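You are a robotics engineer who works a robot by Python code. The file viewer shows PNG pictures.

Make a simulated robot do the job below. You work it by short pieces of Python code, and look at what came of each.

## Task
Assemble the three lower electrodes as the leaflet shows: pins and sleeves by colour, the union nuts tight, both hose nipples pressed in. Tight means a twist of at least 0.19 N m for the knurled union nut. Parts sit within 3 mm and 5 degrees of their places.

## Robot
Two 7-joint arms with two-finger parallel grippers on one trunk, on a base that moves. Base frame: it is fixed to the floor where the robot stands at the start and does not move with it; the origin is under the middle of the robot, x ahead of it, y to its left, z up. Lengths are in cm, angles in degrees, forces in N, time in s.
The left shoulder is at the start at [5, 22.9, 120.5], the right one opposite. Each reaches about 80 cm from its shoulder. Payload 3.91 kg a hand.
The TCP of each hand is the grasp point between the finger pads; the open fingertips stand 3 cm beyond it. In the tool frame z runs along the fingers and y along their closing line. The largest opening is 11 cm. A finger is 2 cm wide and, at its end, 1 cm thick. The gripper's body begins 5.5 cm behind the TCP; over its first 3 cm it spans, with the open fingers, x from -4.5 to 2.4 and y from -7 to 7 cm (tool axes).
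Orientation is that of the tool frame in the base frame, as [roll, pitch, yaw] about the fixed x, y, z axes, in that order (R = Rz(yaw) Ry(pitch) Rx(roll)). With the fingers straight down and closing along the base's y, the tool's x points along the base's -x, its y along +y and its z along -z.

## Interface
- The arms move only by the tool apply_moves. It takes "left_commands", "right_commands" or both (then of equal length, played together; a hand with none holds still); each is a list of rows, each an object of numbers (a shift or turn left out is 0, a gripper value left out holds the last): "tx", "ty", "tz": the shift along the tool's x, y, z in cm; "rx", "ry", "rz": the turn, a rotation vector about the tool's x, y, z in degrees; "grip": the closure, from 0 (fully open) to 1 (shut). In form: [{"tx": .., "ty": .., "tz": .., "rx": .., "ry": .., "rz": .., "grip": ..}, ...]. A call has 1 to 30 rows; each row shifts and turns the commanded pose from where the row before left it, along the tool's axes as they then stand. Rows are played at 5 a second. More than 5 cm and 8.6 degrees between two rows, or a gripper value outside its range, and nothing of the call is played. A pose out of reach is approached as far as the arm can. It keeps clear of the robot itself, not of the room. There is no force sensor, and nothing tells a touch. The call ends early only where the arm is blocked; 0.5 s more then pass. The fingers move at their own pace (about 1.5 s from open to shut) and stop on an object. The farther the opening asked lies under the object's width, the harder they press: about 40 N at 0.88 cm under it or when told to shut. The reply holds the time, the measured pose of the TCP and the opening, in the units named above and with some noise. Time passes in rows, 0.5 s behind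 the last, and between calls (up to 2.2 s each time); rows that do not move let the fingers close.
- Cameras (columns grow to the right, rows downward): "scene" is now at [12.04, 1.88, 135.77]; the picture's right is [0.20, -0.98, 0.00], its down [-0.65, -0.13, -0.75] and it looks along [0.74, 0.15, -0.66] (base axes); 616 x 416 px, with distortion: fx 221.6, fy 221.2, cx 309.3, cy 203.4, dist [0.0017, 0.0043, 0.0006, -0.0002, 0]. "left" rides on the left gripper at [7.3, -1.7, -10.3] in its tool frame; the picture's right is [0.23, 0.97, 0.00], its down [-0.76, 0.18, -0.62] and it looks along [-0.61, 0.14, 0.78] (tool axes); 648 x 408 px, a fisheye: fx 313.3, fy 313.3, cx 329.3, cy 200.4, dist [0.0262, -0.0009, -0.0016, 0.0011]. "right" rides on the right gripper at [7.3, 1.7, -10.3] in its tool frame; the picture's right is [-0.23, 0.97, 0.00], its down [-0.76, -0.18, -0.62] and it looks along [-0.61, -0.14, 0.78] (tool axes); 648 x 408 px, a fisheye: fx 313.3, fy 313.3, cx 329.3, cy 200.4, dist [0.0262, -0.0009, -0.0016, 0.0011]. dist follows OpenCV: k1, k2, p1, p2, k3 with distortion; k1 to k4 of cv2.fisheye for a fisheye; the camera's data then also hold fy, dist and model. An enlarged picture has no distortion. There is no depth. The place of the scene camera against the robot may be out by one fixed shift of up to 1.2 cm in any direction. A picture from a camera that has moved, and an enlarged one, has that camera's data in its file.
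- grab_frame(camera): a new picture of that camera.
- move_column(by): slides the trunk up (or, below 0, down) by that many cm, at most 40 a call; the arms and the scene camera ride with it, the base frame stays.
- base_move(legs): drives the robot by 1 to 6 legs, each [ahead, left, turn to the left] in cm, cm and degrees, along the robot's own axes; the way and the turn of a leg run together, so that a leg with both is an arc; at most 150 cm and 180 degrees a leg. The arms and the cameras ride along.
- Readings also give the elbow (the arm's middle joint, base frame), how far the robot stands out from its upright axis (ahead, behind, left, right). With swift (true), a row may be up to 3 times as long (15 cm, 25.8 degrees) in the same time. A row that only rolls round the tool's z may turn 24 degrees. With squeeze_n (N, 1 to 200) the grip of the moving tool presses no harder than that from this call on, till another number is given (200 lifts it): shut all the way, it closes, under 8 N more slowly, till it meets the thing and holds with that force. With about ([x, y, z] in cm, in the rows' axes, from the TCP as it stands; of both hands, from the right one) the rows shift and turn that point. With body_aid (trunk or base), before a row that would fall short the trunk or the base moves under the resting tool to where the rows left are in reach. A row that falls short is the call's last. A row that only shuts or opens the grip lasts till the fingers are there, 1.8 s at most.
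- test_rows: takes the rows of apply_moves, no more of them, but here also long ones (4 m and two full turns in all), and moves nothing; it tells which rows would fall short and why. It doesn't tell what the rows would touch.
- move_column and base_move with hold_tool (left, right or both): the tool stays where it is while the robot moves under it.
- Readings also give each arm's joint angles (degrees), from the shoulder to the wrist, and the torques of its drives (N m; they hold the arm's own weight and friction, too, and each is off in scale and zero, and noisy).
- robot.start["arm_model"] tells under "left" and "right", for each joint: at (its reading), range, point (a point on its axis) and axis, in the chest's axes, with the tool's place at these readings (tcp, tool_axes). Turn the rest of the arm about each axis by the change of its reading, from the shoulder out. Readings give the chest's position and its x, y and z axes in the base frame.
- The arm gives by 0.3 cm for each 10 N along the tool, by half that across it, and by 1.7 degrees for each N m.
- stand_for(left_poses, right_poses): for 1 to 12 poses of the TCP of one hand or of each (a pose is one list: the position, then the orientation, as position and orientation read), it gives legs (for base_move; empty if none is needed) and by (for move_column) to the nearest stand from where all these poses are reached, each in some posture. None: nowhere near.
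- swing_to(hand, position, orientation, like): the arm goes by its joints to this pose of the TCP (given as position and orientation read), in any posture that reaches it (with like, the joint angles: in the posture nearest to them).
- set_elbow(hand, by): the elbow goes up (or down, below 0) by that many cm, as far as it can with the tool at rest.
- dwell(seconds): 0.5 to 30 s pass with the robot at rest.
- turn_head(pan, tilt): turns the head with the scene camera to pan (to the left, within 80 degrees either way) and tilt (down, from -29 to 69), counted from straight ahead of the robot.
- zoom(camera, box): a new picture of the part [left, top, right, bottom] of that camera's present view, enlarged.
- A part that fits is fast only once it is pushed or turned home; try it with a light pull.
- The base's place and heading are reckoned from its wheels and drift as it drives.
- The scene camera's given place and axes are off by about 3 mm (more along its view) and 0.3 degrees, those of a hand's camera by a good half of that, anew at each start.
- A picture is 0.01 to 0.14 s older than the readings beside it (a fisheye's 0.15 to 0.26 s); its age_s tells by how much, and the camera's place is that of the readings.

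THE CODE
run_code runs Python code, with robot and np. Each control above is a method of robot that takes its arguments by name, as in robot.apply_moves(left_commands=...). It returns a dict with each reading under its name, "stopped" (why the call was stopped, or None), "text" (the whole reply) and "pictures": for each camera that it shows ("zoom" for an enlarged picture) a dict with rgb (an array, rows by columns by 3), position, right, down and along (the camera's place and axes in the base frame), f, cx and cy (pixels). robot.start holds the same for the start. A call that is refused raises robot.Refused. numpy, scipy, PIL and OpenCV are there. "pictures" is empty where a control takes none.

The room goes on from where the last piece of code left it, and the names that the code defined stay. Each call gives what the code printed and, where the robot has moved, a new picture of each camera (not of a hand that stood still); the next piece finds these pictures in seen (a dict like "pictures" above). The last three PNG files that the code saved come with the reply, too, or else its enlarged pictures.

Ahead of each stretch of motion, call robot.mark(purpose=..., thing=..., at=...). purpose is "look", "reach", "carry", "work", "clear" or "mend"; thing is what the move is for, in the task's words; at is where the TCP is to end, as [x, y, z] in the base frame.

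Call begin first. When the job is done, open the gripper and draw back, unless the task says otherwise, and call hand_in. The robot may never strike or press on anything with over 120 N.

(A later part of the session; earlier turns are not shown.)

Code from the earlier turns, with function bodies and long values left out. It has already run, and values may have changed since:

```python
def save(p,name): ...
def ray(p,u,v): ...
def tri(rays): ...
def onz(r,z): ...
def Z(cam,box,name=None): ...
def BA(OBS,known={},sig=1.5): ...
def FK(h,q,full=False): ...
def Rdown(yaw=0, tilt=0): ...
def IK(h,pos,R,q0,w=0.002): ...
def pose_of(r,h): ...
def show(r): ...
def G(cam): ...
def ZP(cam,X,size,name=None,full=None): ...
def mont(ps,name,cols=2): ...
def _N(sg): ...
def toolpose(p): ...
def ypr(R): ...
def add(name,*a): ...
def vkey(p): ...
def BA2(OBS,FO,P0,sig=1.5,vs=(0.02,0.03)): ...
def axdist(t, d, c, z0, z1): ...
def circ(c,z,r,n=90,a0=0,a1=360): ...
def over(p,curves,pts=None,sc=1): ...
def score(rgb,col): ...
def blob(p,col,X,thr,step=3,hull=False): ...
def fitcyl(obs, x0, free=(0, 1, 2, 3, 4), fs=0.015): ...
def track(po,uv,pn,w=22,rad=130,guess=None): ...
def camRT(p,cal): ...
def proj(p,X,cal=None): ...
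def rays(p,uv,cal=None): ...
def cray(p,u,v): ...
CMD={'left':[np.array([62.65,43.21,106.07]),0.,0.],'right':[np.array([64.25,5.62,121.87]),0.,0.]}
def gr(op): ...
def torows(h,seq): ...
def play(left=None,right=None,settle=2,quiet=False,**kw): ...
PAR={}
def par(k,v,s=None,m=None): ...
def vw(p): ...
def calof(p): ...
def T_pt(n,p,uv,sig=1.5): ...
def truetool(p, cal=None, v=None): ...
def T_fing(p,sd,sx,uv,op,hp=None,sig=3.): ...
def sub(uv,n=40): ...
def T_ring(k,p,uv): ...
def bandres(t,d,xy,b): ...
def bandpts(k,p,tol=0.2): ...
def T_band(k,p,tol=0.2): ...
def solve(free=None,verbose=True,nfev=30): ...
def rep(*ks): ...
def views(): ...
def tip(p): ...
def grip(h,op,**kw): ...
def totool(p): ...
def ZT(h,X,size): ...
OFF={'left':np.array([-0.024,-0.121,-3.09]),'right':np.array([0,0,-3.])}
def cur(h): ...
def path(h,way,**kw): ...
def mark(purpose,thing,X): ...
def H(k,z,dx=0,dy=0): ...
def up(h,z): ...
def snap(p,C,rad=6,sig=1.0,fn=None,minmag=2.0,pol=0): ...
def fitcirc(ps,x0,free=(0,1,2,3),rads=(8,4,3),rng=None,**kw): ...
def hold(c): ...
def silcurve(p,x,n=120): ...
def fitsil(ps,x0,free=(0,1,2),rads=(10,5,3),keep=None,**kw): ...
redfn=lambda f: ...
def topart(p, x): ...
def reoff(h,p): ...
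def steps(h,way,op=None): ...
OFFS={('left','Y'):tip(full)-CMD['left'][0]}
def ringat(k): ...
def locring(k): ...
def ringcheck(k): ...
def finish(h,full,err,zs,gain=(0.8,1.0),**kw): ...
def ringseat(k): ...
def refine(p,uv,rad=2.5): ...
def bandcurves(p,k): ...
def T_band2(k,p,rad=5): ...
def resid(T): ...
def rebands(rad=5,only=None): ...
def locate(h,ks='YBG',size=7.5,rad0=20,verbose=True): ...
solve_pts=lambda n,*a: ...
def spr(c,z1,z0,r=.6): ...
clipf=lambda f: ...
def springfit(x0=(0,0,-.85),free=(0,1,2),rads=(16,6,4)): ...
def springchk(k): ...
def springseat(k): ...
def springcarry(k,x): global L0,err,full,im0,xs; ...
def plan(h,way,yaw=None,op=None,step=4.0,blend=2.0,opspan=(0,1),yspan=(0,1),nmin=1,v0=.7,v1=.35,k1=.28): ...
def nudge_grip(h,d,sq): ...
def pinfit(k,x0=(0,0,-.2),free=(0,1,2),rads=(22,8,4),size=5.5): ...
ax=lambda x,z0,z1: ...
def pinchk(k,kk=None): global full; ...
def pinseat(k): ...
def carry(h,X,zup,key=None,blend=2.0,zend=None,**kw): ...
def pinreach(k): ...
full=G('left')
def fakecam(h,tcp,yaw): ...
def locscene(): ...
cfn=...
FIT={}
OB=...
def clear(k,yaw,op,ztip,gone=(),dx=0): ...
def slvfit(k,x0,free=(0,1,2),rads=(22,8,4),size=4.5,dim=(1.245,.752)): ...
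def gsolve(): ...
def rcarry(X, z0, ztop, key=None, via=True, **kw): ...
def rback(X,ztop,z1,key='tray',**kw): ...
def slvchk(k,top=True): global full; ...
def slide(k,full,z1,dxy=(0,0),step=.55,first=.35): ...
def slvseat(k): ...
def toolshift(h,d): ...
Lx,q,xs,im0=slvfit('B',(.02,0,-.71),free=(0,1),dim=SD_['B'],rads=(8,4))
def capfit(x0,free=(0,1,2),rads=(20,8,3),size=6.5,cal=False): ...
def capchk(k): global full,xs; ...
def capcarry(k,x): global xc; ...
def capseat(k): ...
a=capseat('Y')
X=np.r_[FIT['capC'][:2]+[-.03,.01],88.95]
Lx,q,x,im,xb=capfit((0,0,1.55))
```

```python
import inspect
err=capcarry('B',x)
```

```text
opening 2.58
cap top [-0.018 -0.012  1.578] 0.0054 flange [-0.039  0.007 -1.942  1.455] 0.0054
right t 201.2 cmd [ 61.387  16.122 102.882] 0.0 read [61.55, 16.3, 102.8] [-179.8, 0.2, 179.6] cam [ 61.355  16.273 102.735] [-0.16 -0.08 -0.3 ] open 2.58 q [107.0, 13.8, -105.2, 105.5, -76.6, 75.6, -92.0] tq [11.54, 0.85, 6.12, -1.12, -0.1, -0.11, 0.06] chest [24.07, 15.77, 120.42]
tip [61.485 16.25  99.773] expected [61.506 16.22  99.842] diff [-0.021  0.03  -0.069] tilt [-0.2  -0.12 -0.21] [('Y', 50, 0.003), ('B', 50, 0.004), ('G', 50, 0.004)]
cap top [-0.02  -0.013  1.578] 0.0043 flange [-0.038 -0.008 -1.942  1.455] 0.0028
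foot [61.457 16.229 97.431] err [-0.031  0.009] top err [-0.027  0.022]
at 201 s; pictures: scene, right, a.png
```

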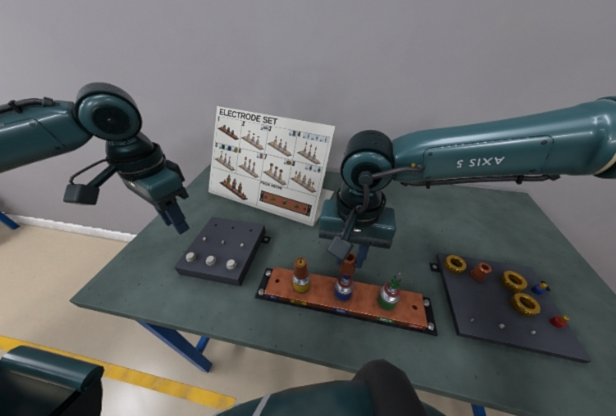

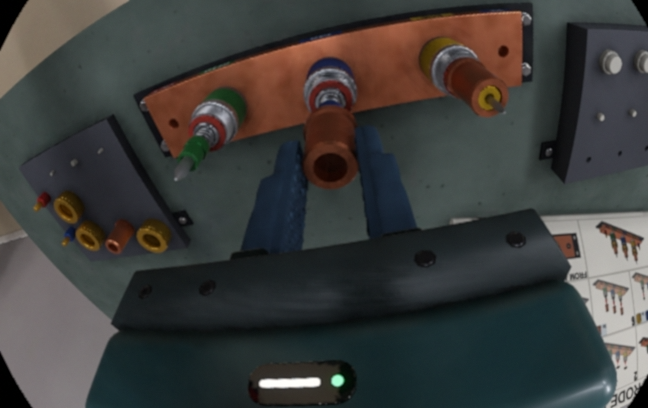

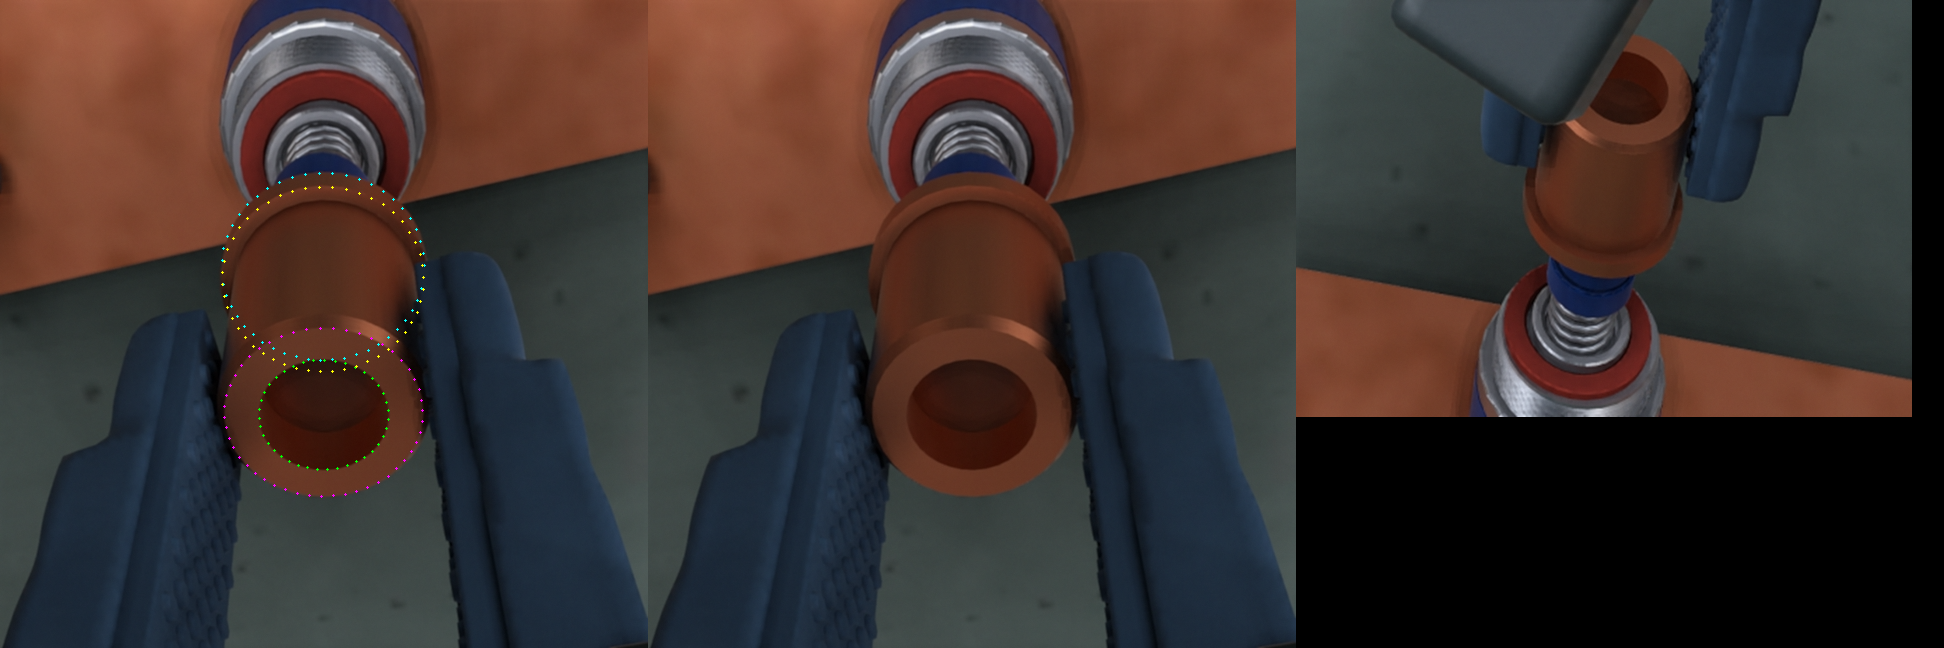

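```python
r=slide('B',full,94.35-xs[2],(-.015,-.005),step=.7); capchk('B')
```

```text
right t 202.9 cmd [61.403 16.108 99.801] 0.0 read [61.56, 16.24, 99.69] [-179.8, 0.1, 179.6] cam [61.271 16.194 99.668] [-0.08 -0.05 -0.25] open 2.58 q [104.3, 13.0, -108.5, 105.5, -80.1, 72.2, -91.2] tq [12.21, 0.84, 6.3, -1.05, 0.01, 0.02, 0.0] chest [24.09, 15.88, 120.72]
tip [61.532 16.16  96.645] expected [61.501 16.236 96.692] diff [ 0.031 -0.076 -0.048] tilt [-0.16 -0.12 -0.22] [('Y', 50, 0.004), ('B', 50, 0.002), ('G', 50, 0.005)]
cap top [-0.019 -0.013  1.578] 0.0041 flange [-0.037 -0.01  -1.942  1.455] 0.0027
foot [61.505 16.14  94.302] err [ 0.017 -0.08 ] top err [ 0.021 -0.069]
at 203 s; pictures: scene, right, a.png
```

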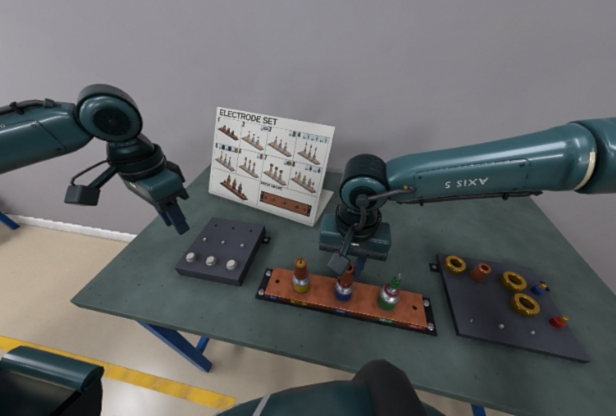

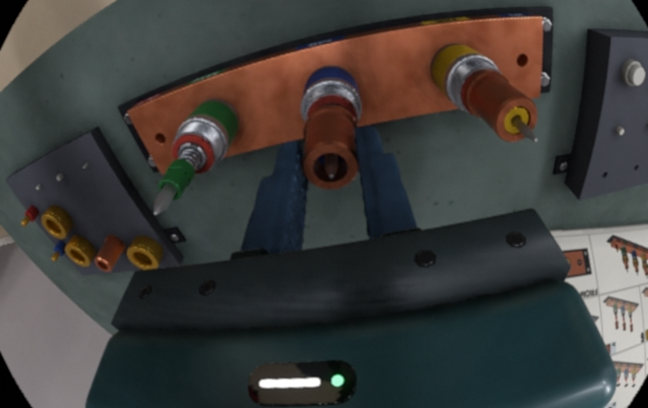

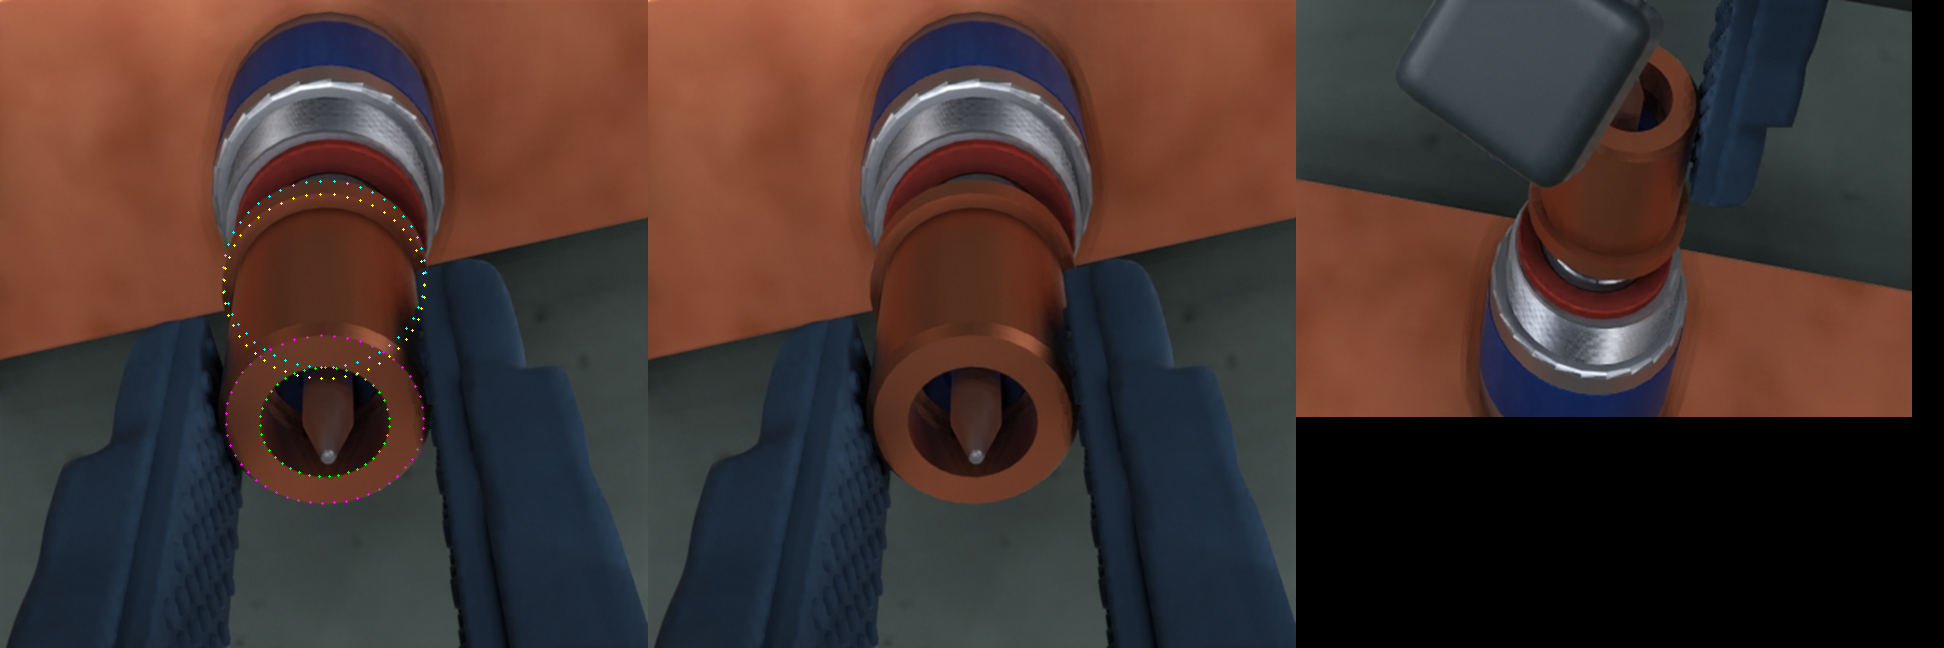

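```python
r=slide('B',full,93.1-xs[2],(0,-.01),step=.3,first=.15); capchk('B')
```

```text
right t 204.6 cmd [61.386 16.178 98.599] 0.0 read [61.57, 16.3, 98.48] [-179.8, 0.2, 179.6] cam [61.33  16.185 98.426] [-0.15 -0.09 -0.23] open 2.58 q [103.1, 12.6, -109.4, 105.2, -81.5, 71.2, -90.8] tq [11.78, 0.49, 6.05, -0.84, 0.03, 0.02, -0.04] chest [24.08, 15.88, 120.72]
tip [61.562 16.217 95.457] expected [61.515 16.229 95.442] diff [ 0.047 -0.013  0.015] tilt [-0.18 -0.16 -0.22] [('Y', 50, 0.004), ('B', 50, 0.004), ('G', 50, 0.004)]
cap top [-0.021 -0.013  1.578] 0.0041 flange [-0.036 -0.005 -1.942  1.455] 0.0026
foot [61.537 16.196 93.115] err [ 0.048 -0.023] top err [ 0.048 -0.011]
at 205 s; pictures: scene, right, a.png
```

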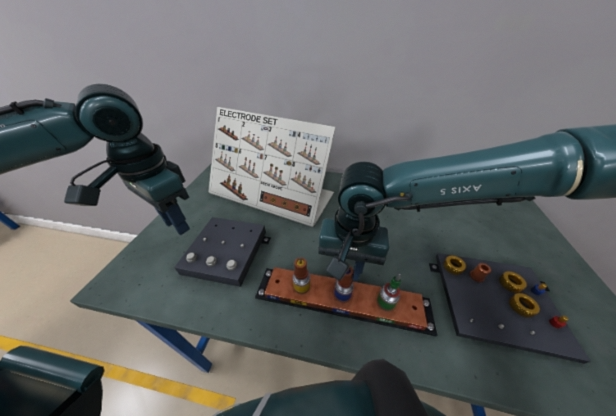

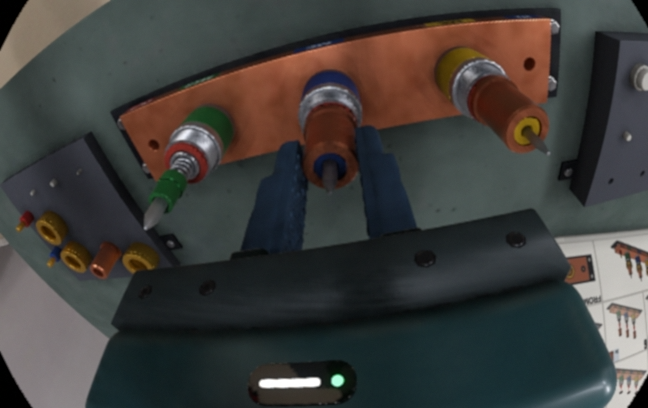

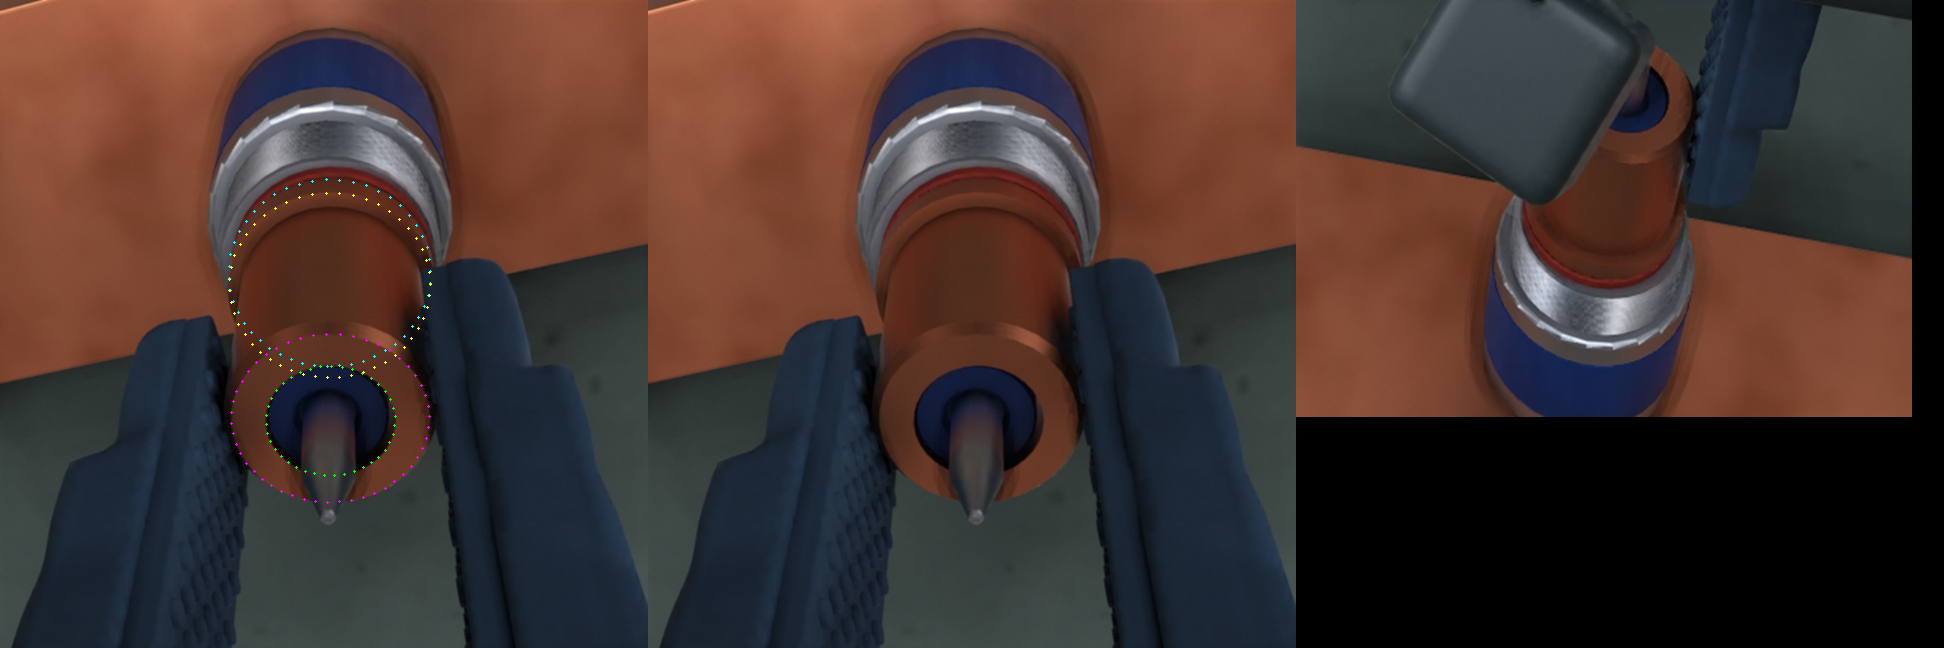

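```python
mark('clear','cap',cur('right'))
grip('right',3.7,settle=1)
a,b=capseat('B');mont([a,b],'a.png',2)
```

```text
right t 205.4 cmd [61.386 16.178 98.599] 0.0 read [61.57, 16.3, 98.47] [-179.8, 0.1, 179.6] cam [61.329 16.185 98.416] [-0.15 -0.09 -0.22] open 3.67 q [103.1, 12.6, -109.4, 105.2, -81.5, 71.2, -90.8] tq [11.86, 1.03, 6.16, -0.78, -0.01, -0.02, -0.01] chest [24.08, 15.88, 120.72]
tip [61.563 16.217 95.44 ] expected [61.515 16.229 95.442] diff [ 0.048 -0.012 -0.002] tilt [-0.19 -0.15 -0.21] [('Y', 50, 0.004), ('B', 50, 0.003), ('G', 50, 0.005)]
cap top [-0.034 -0.007  1.633] 0.0016 flange [-0.049 -0.001 -1.887  1.455] 0.004
cap top in base [61.524 16.216 97.073] [ 0.036 -0.004]
at 205 s; pictures: scene, right, a.png
```

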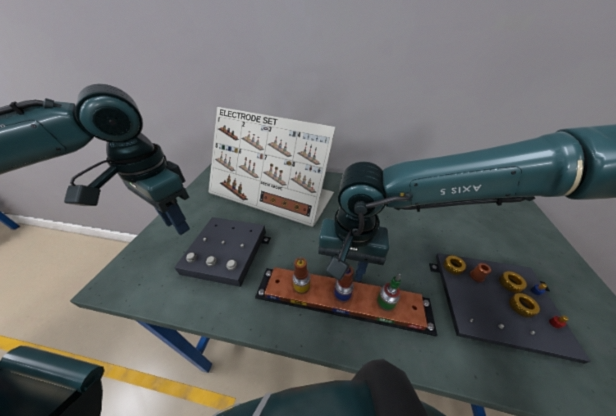

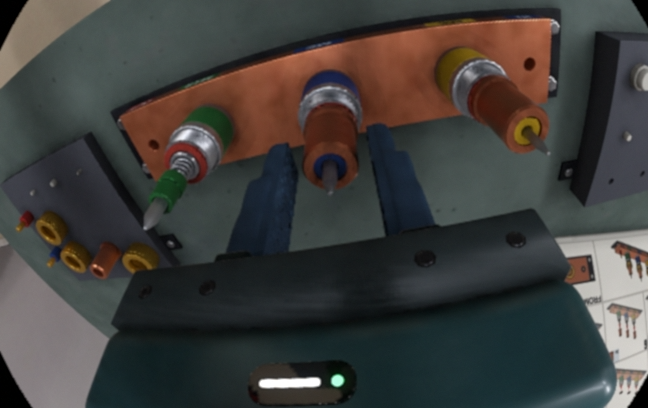

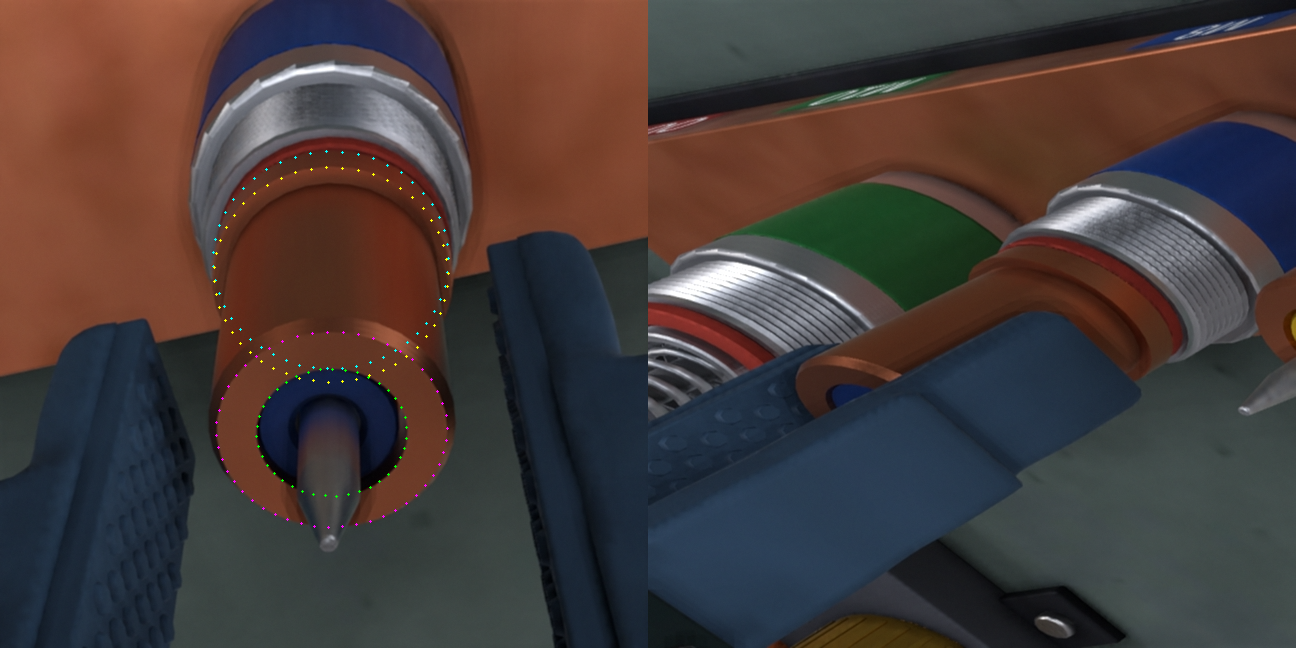

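```python
print(OB)
X=np.r_[72.95,-15.45,88.95];mark('reach','cap',X)
play(right=rback(X,101.7,96))
Lx,q,x,im,xb=capfit((0,0,1.55));mont([im,Lx,ZP('scene',X,10)],'a.png',3)
```

```text
{'slG': (np.float64(61.77850886571025), np.float64(-24.041639566290865), 0.75, 87.85), 'slB': (np.float64(62.363613834270524), np.float64(-21.16237019756975), 0.75, 87.85), 'slY': (np.float64(62.93888354860383), np.float64(-16.595540704070306), 0.75, 87.85), 'pegB': (np.float64(61.56157670003734), np.float64(-21.779455383757586), 0.28, 87.25), 'pegY': (np.float64(61.55087499392243), np.float64(-16.2704786504161), 0.38, 87.25), 'peg0': (np.float64(61.55087499392243), np.float64(-10.770478650416099), 0.22, 87.25), 'nipR': (64.63, -27.31, 0.9, 89.5), 'nipB': (71.62, -27.3, 0.9, 89.5), 'capA': (72.95, -15.45, 1.47, 90.5), 'capB': (np.float64(66.54839966217664), np.float64(-11.914558994738229), 1.47, 90.5), 'capC': (np.float64(67.57263654579289), np.float64(-16.26028396261839), 1.47, 90.5), 'nutA': (74.56, -10.43, 2.18, 88.6), 'nutB': (72.35, -22.34, 2.18, 88.6), 'nutC': (66.93, -22.28, 2.18, 88.6)}
right t 209.9 cmd [ 72.97 -15.5   91.97] 0.0 read [73.03, -15.45, 91.89] [-180.0, 0.0, 179.8] cam [ 72.865 -15.439  91.802] [ 0.09 -0.12 -0.2 ] open 3.67 q [96.0, 52.0, -116.5, 90.3, -86.2, 68.2, -143.2] tq [11.97, 0.03, 6.07, -0.04, 0.0, 0.0, 0.02] chest [24.08, 15.88, 120.69]
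cap top [-0.039 -0.002  1.634] 0.0022 flange [-0.052  0.001 -1.886  1.455] 0.0052
at 210 s; pictures: scene, right, a.png
```

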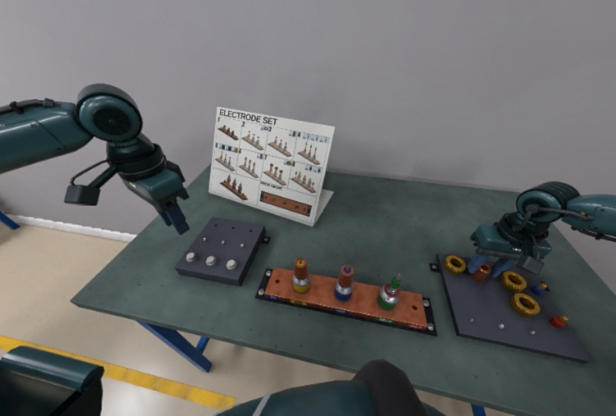

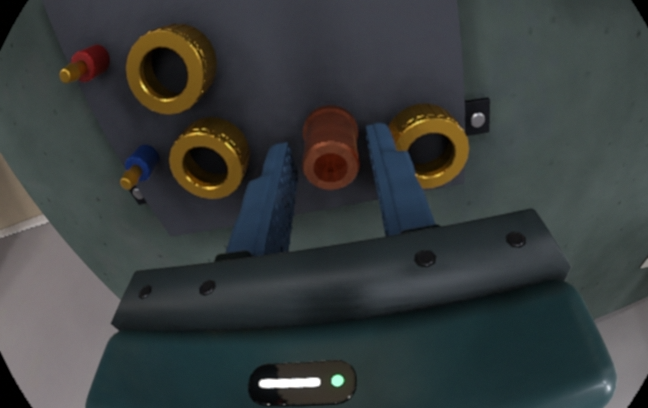

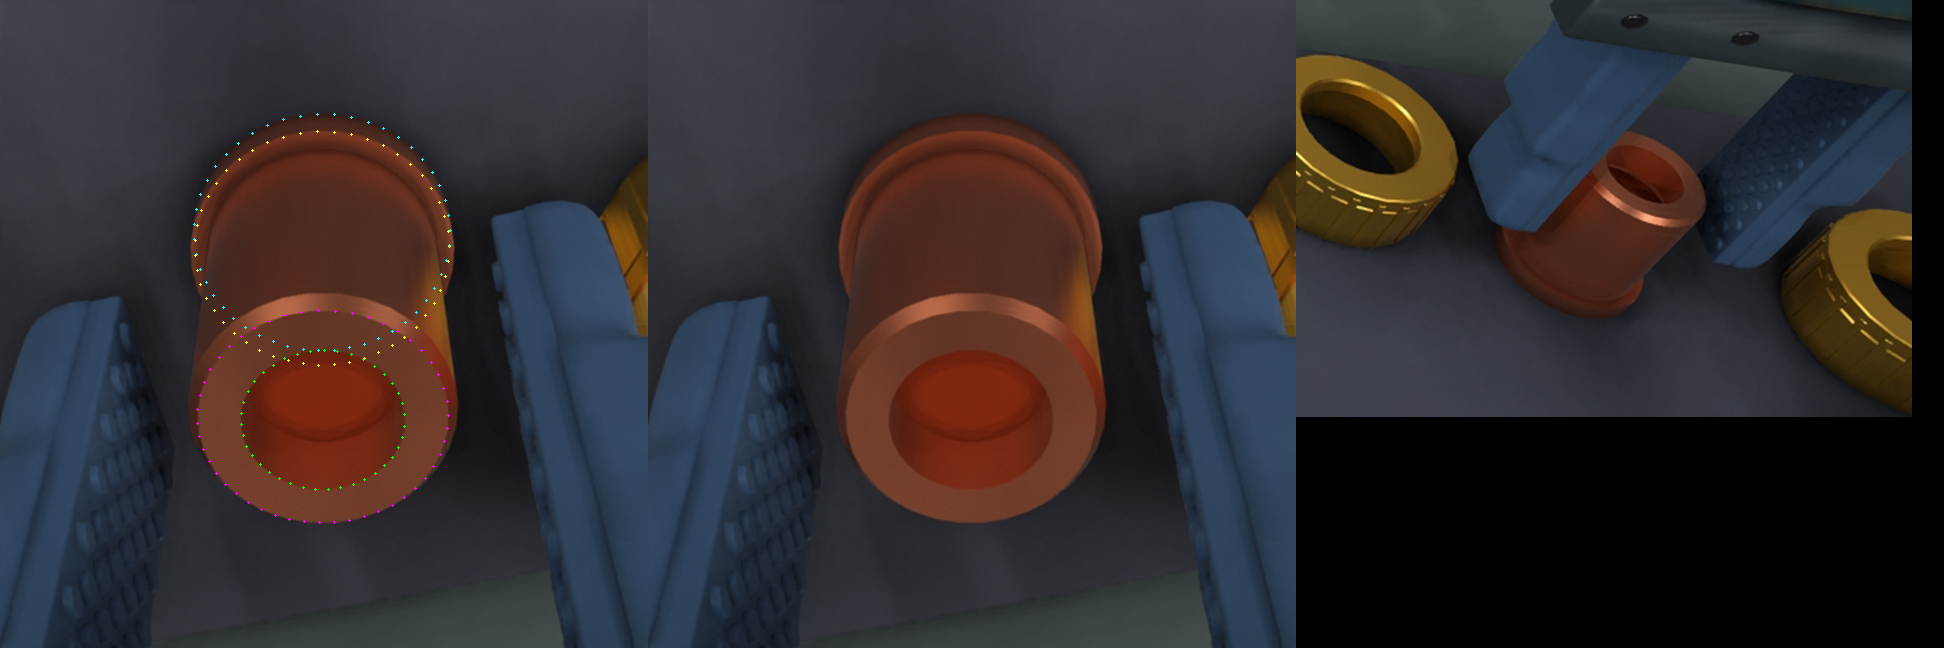

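```python
xcap=x.copy()
fullT=G('right');P={}
for k,(px,py,pz) in dict(nutA=(74.56,-10.43,87.8),nutB=(72.35,-22.34,87.8),nutC=(66.93,-22.28,87.8),nipR=(64.62,-27.3,88),nipB=(71.62,-27.3,88)).items():
    P[k]=ZP('right',[px,py,pz],6.5 if k[1]=='u' else 5,full=fullT)
mont(list(P.values()),'a.png',3)
PT=P.copy()
```

```text
at 210 s; pictures: a.png
```

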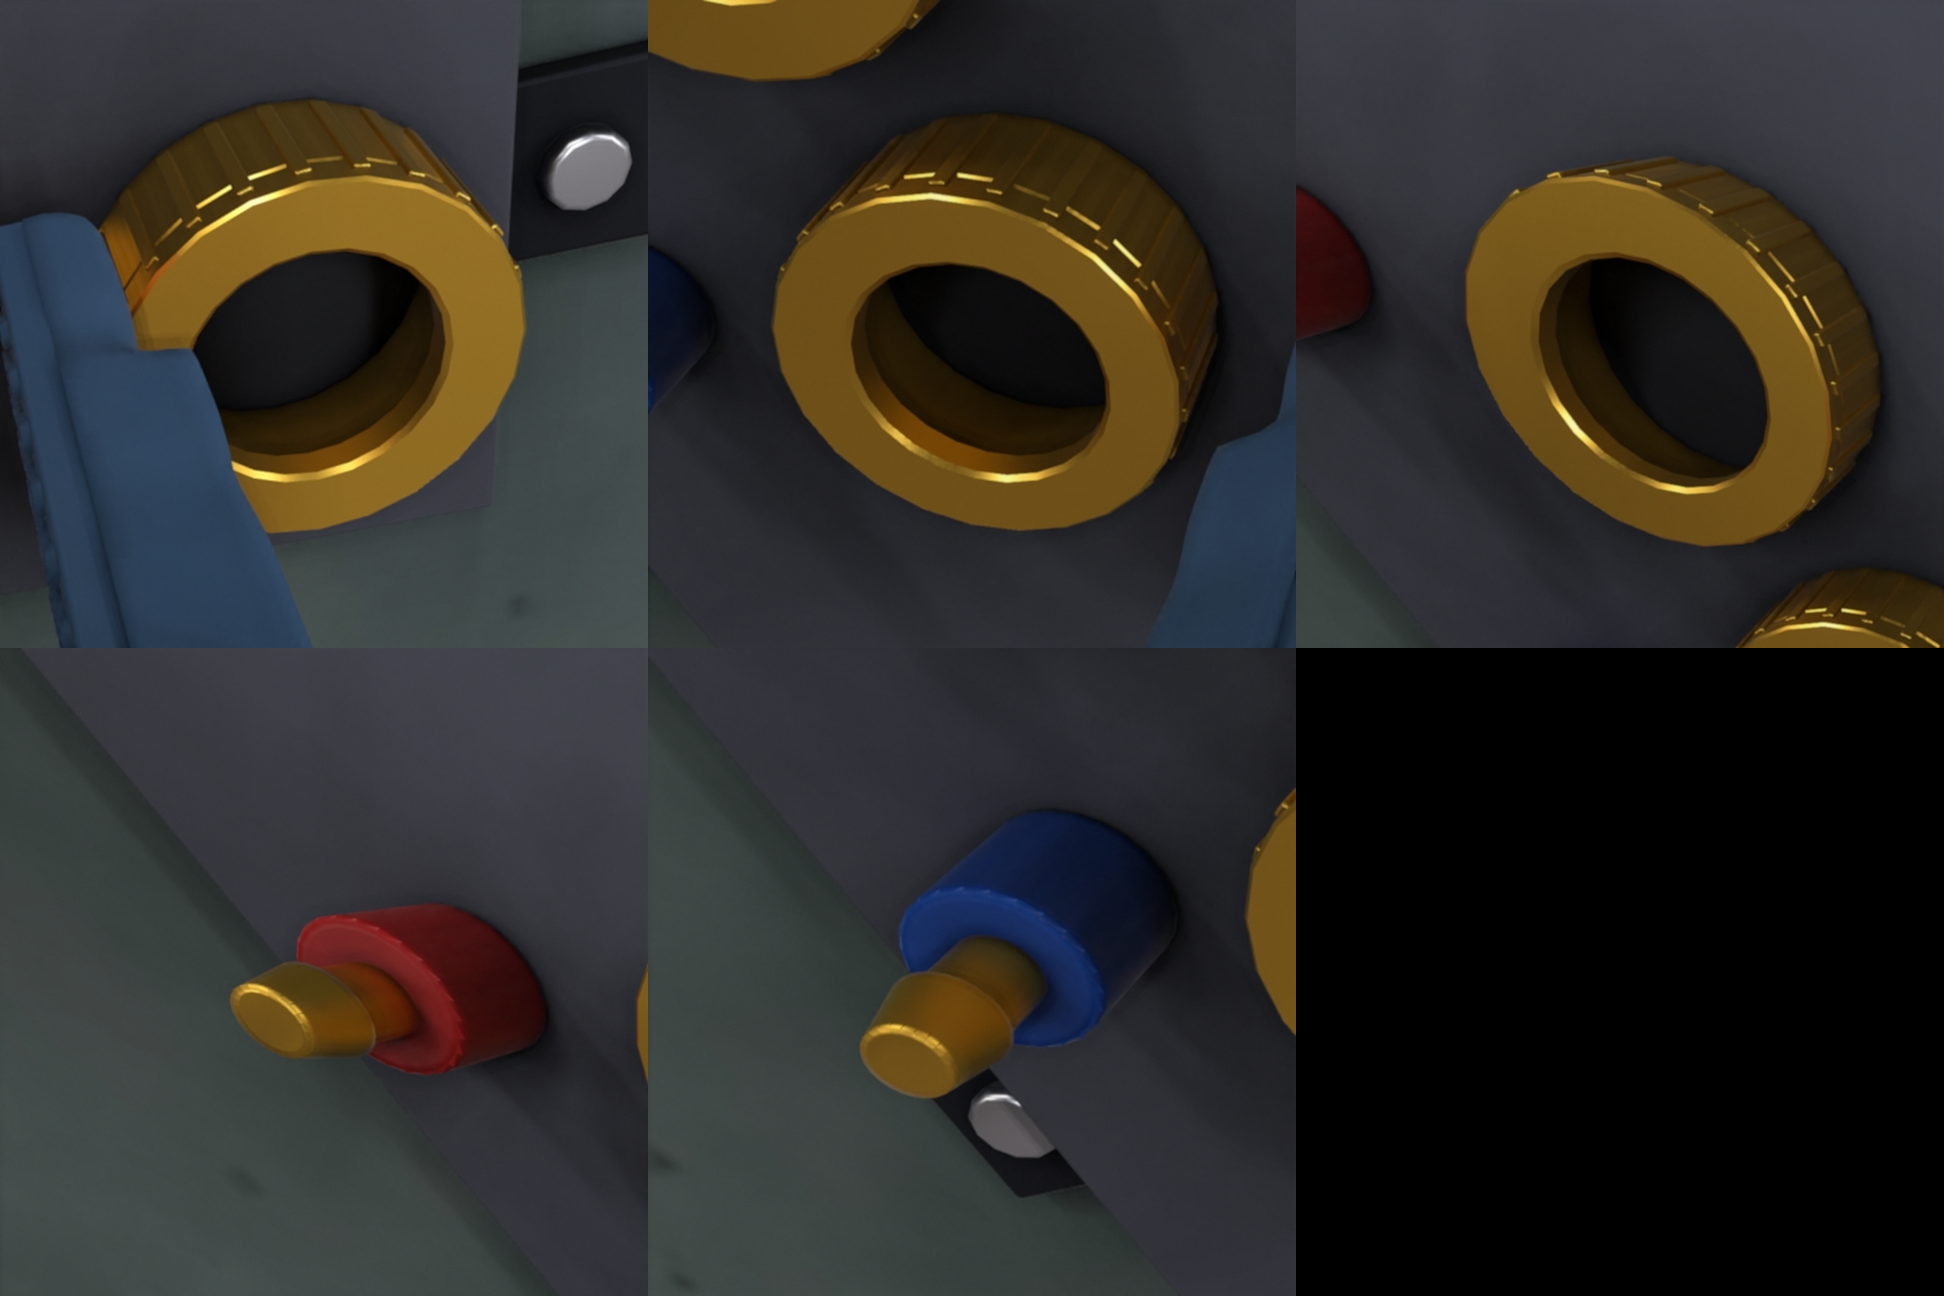

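```python
zt=xcap[2]-3.92
cap0=np.array([72.95,-15.45])
ims=[];NF={}
brass=lambda f:(f[...,0]*1.0+f[...,1]*.5-1.5*f[...,2])
for k in ['nutA','nutB','nutC']:
    q=totool(PT[k]);c=np.array(OB[k][:2])-cap0+xcap[:2]
    kp=(lambda p,uv:uv[:,0]>270) if k=='nutA' else None
    y,e,ob=fitsil([q],[c[0],c[1],zt,2.0,2.15],free=(0,1,3,4),rads=(20,8,4),fn=brass,pol=-1,keep=kp)
    y2,e2,ob2=fitcirc([q],[y[0],y[1],zt+y[3],1.36],free=(0,1,3),rads=(12,5,3),minmag=5)
    print(k,y,round(e,4),'hole',y2,round(e2,4),'base',y[:2]-xcap[:2]+cap0);NF[k]=y
    ims.append(over(q,[circ(y,y[2],y[4],60),circ(y,y[2]+y[3],y[4],60),circ(y2,y2[2],y2[3],50)],ob[0][1]))
for k in ['nipR','nipB']:
    q=totool(PT[k]);c=np.array(OB[k][:2])-cap0+xcap[:2]
    y,e,ob=fitsil([q],[c[0],c[1],zt,1.5,.9],free=(0,1,3,4),rads=(20,8,4),fn=cfn[k[-1]],pol=-1)
    print(k,y,round(e,4),'base',y[:2]-xcap[:2]+cap0);NF[k]=y
    ims.append(over(q,[circ(y,y[2],y[4],60),circ(y,y[2]+y[3],y[4],60),circ(y,y[2]+3.0,.4,30)],ob[0][1]))
mont(ims,'a.png',3)
```

```text
nutA [ 1.541  5.031 -2.286  2.002  2.149] 0.0051 hole [ 1.525  5.028 -0.284  1.348] 0.0048 base [ 74.53  -10.417]
nutB [-0.522 -6.954 -2.286  1.999  2.145] 0.0066 hole [-0.535 -6.943 -0.288  1.344] 0.0042 base [ 72.467 -22.402]
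nutC [-6.079 -6.81  -2.286  1.963  2.153] 0.0061 hole [-6.083 -6.805 -0.323  1.345] 0.0044 base [ 66.911 -22.258]
nipR [ -8.397 -11.792  -2.286   1.518   0.9  ] 0.0025 base [ 64.592 -27.24 ]
nipB [ -1.393 -11.777  -2.286   1.515   0.895] 0.0028 base [ 71.597 -27.225]
at 210 s; pictures: a.png
```

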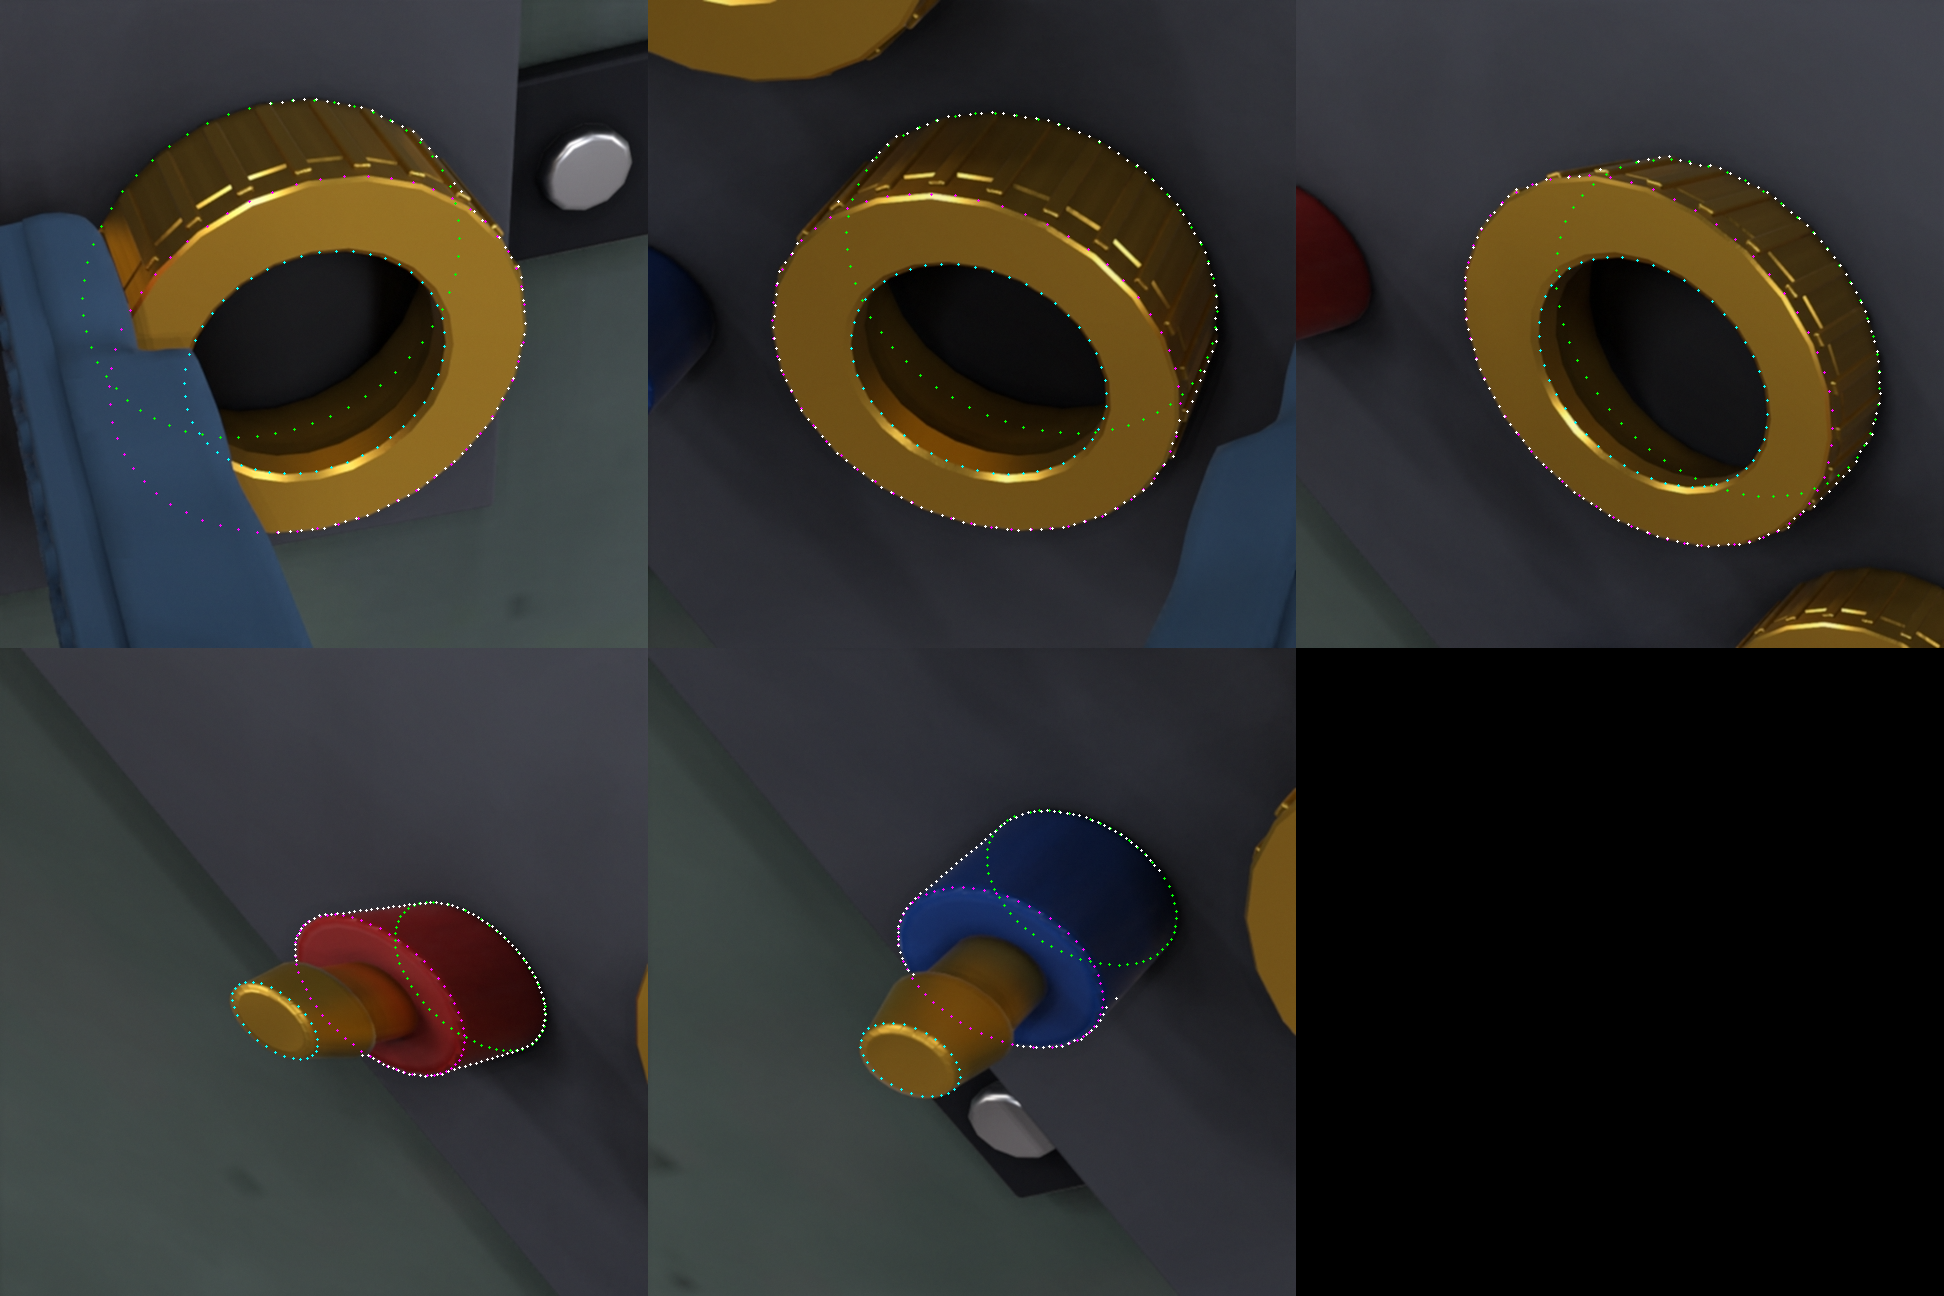

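```python
for k in NF: OB[k]=(*(NF[k][:2]-xcap[:2]+cap0),OB[k][2],OB[k][3])
err=capcarry('G',xcap)
```

```text
opening 2.58
cap top [-0.016  0.003  1.634] 0.0024 flange [-0.029  0.005 -1.886  1.455] 0.0055
right t 215.8 cmd [ 61.417   6.624 102.855] 0.0 read [61.63, 6.66, 102.69] [-180.0, 0.1, 179.8] cam [ 61.357   6.693 102.715] [ 0.   -0.12 -0.13] open 2.58 q [109.0, 31.6, -108.3, 116.8, -79.0, 75.7, -98.6] tq [10.83, -0.55, 5.9, -1.26, -0.1, -0.1, 0.02] chest [24.11, 15.82, 120.36]
tip [61.508  6.739 99.73 ] expected [61.528  6.733 99.786] diff [-0.02   0.006 -0.057] tilt [ 0.   -0.16 -0.15] [('Y', 50, 0.004), ('B', 50, 0.005), ('G', 50, 0.003)]
cap top [-0.015  0.003  1.634] 0.0017 flange [-0.028 -0.011 -1.886  1.455] 0.0034
foot [61.491  6.743 97.443] err [-0.022  0.01 ] top err [-0.024  0.009]
at 216 s; pictures: scene, right, a.png
```

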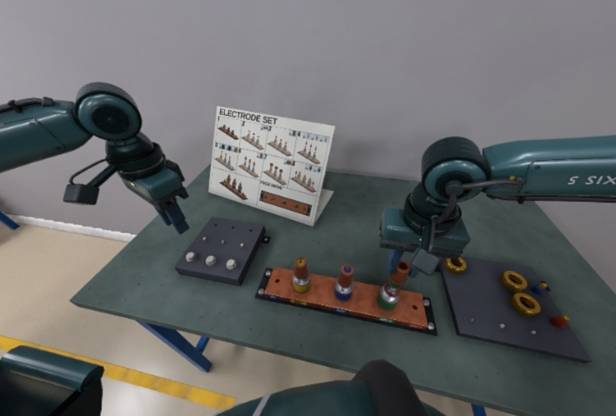

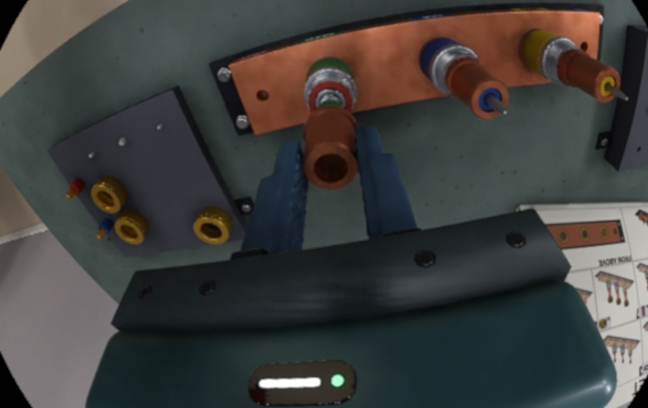

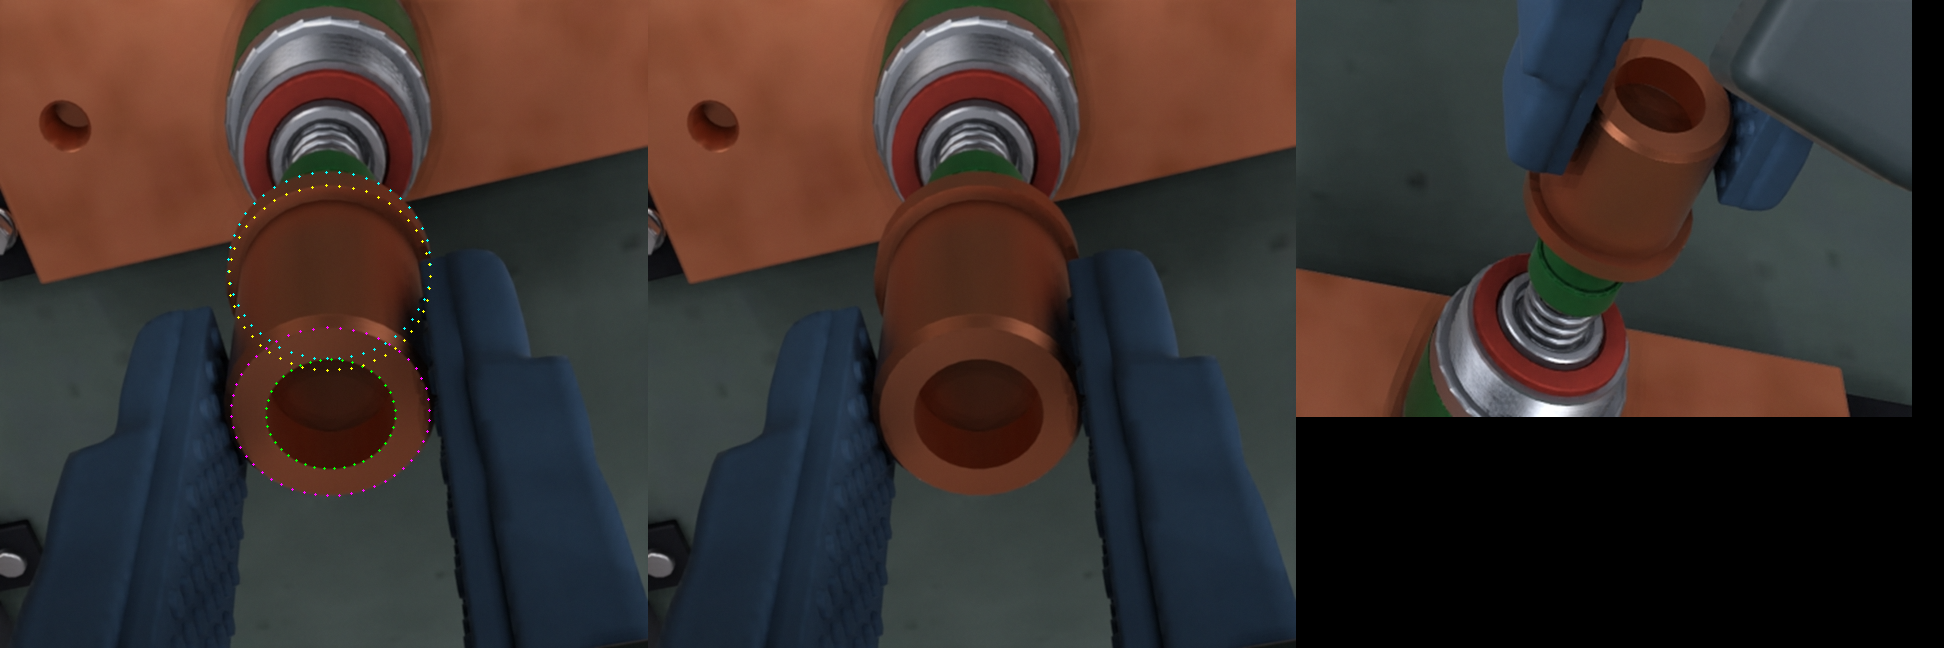

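```python
r=slide('G',full,94.35-xs[2],(-.025,.02),step=.7); capchk('G')
```

```text
right t 217.5 cmd [61.413  6.634 99.762] 0.0 read [61.42, 6.69, 99.56] [-180.0, 0.0, 179.9] cam [61.443  6.756 99.646] [-0.13 -0.02 -0.01] open 2.58 q [105.5, 30.9, -110.6, 116.8, -83.5, 73.1, -97.5] tq [11.07, 0.6, 6.07, -0.42, -0.06, -0.06, 0.02] chest [24.11, 15.82, 120.36]
tip [61.53   6.726 96.601] expected [61.505  6.75  96.636] diff [ 0.025 -0.024 -0.036] tilt [-0.12 -0.03 -0.11] [('Y', 50, 0.004), ('B', 50, 0.005), ('G', 50, 0.003)]
cap top [-0.019  0.001  1.634] 0.0012 flange [-0.029 -0.013 -1.886  1.455] 0.0019
foot [61.505  6.722 94.314] err [-0.007 -0.011] top err [-0.002 -0.003]
at 218 s; pictures: scene, right, a.png
```

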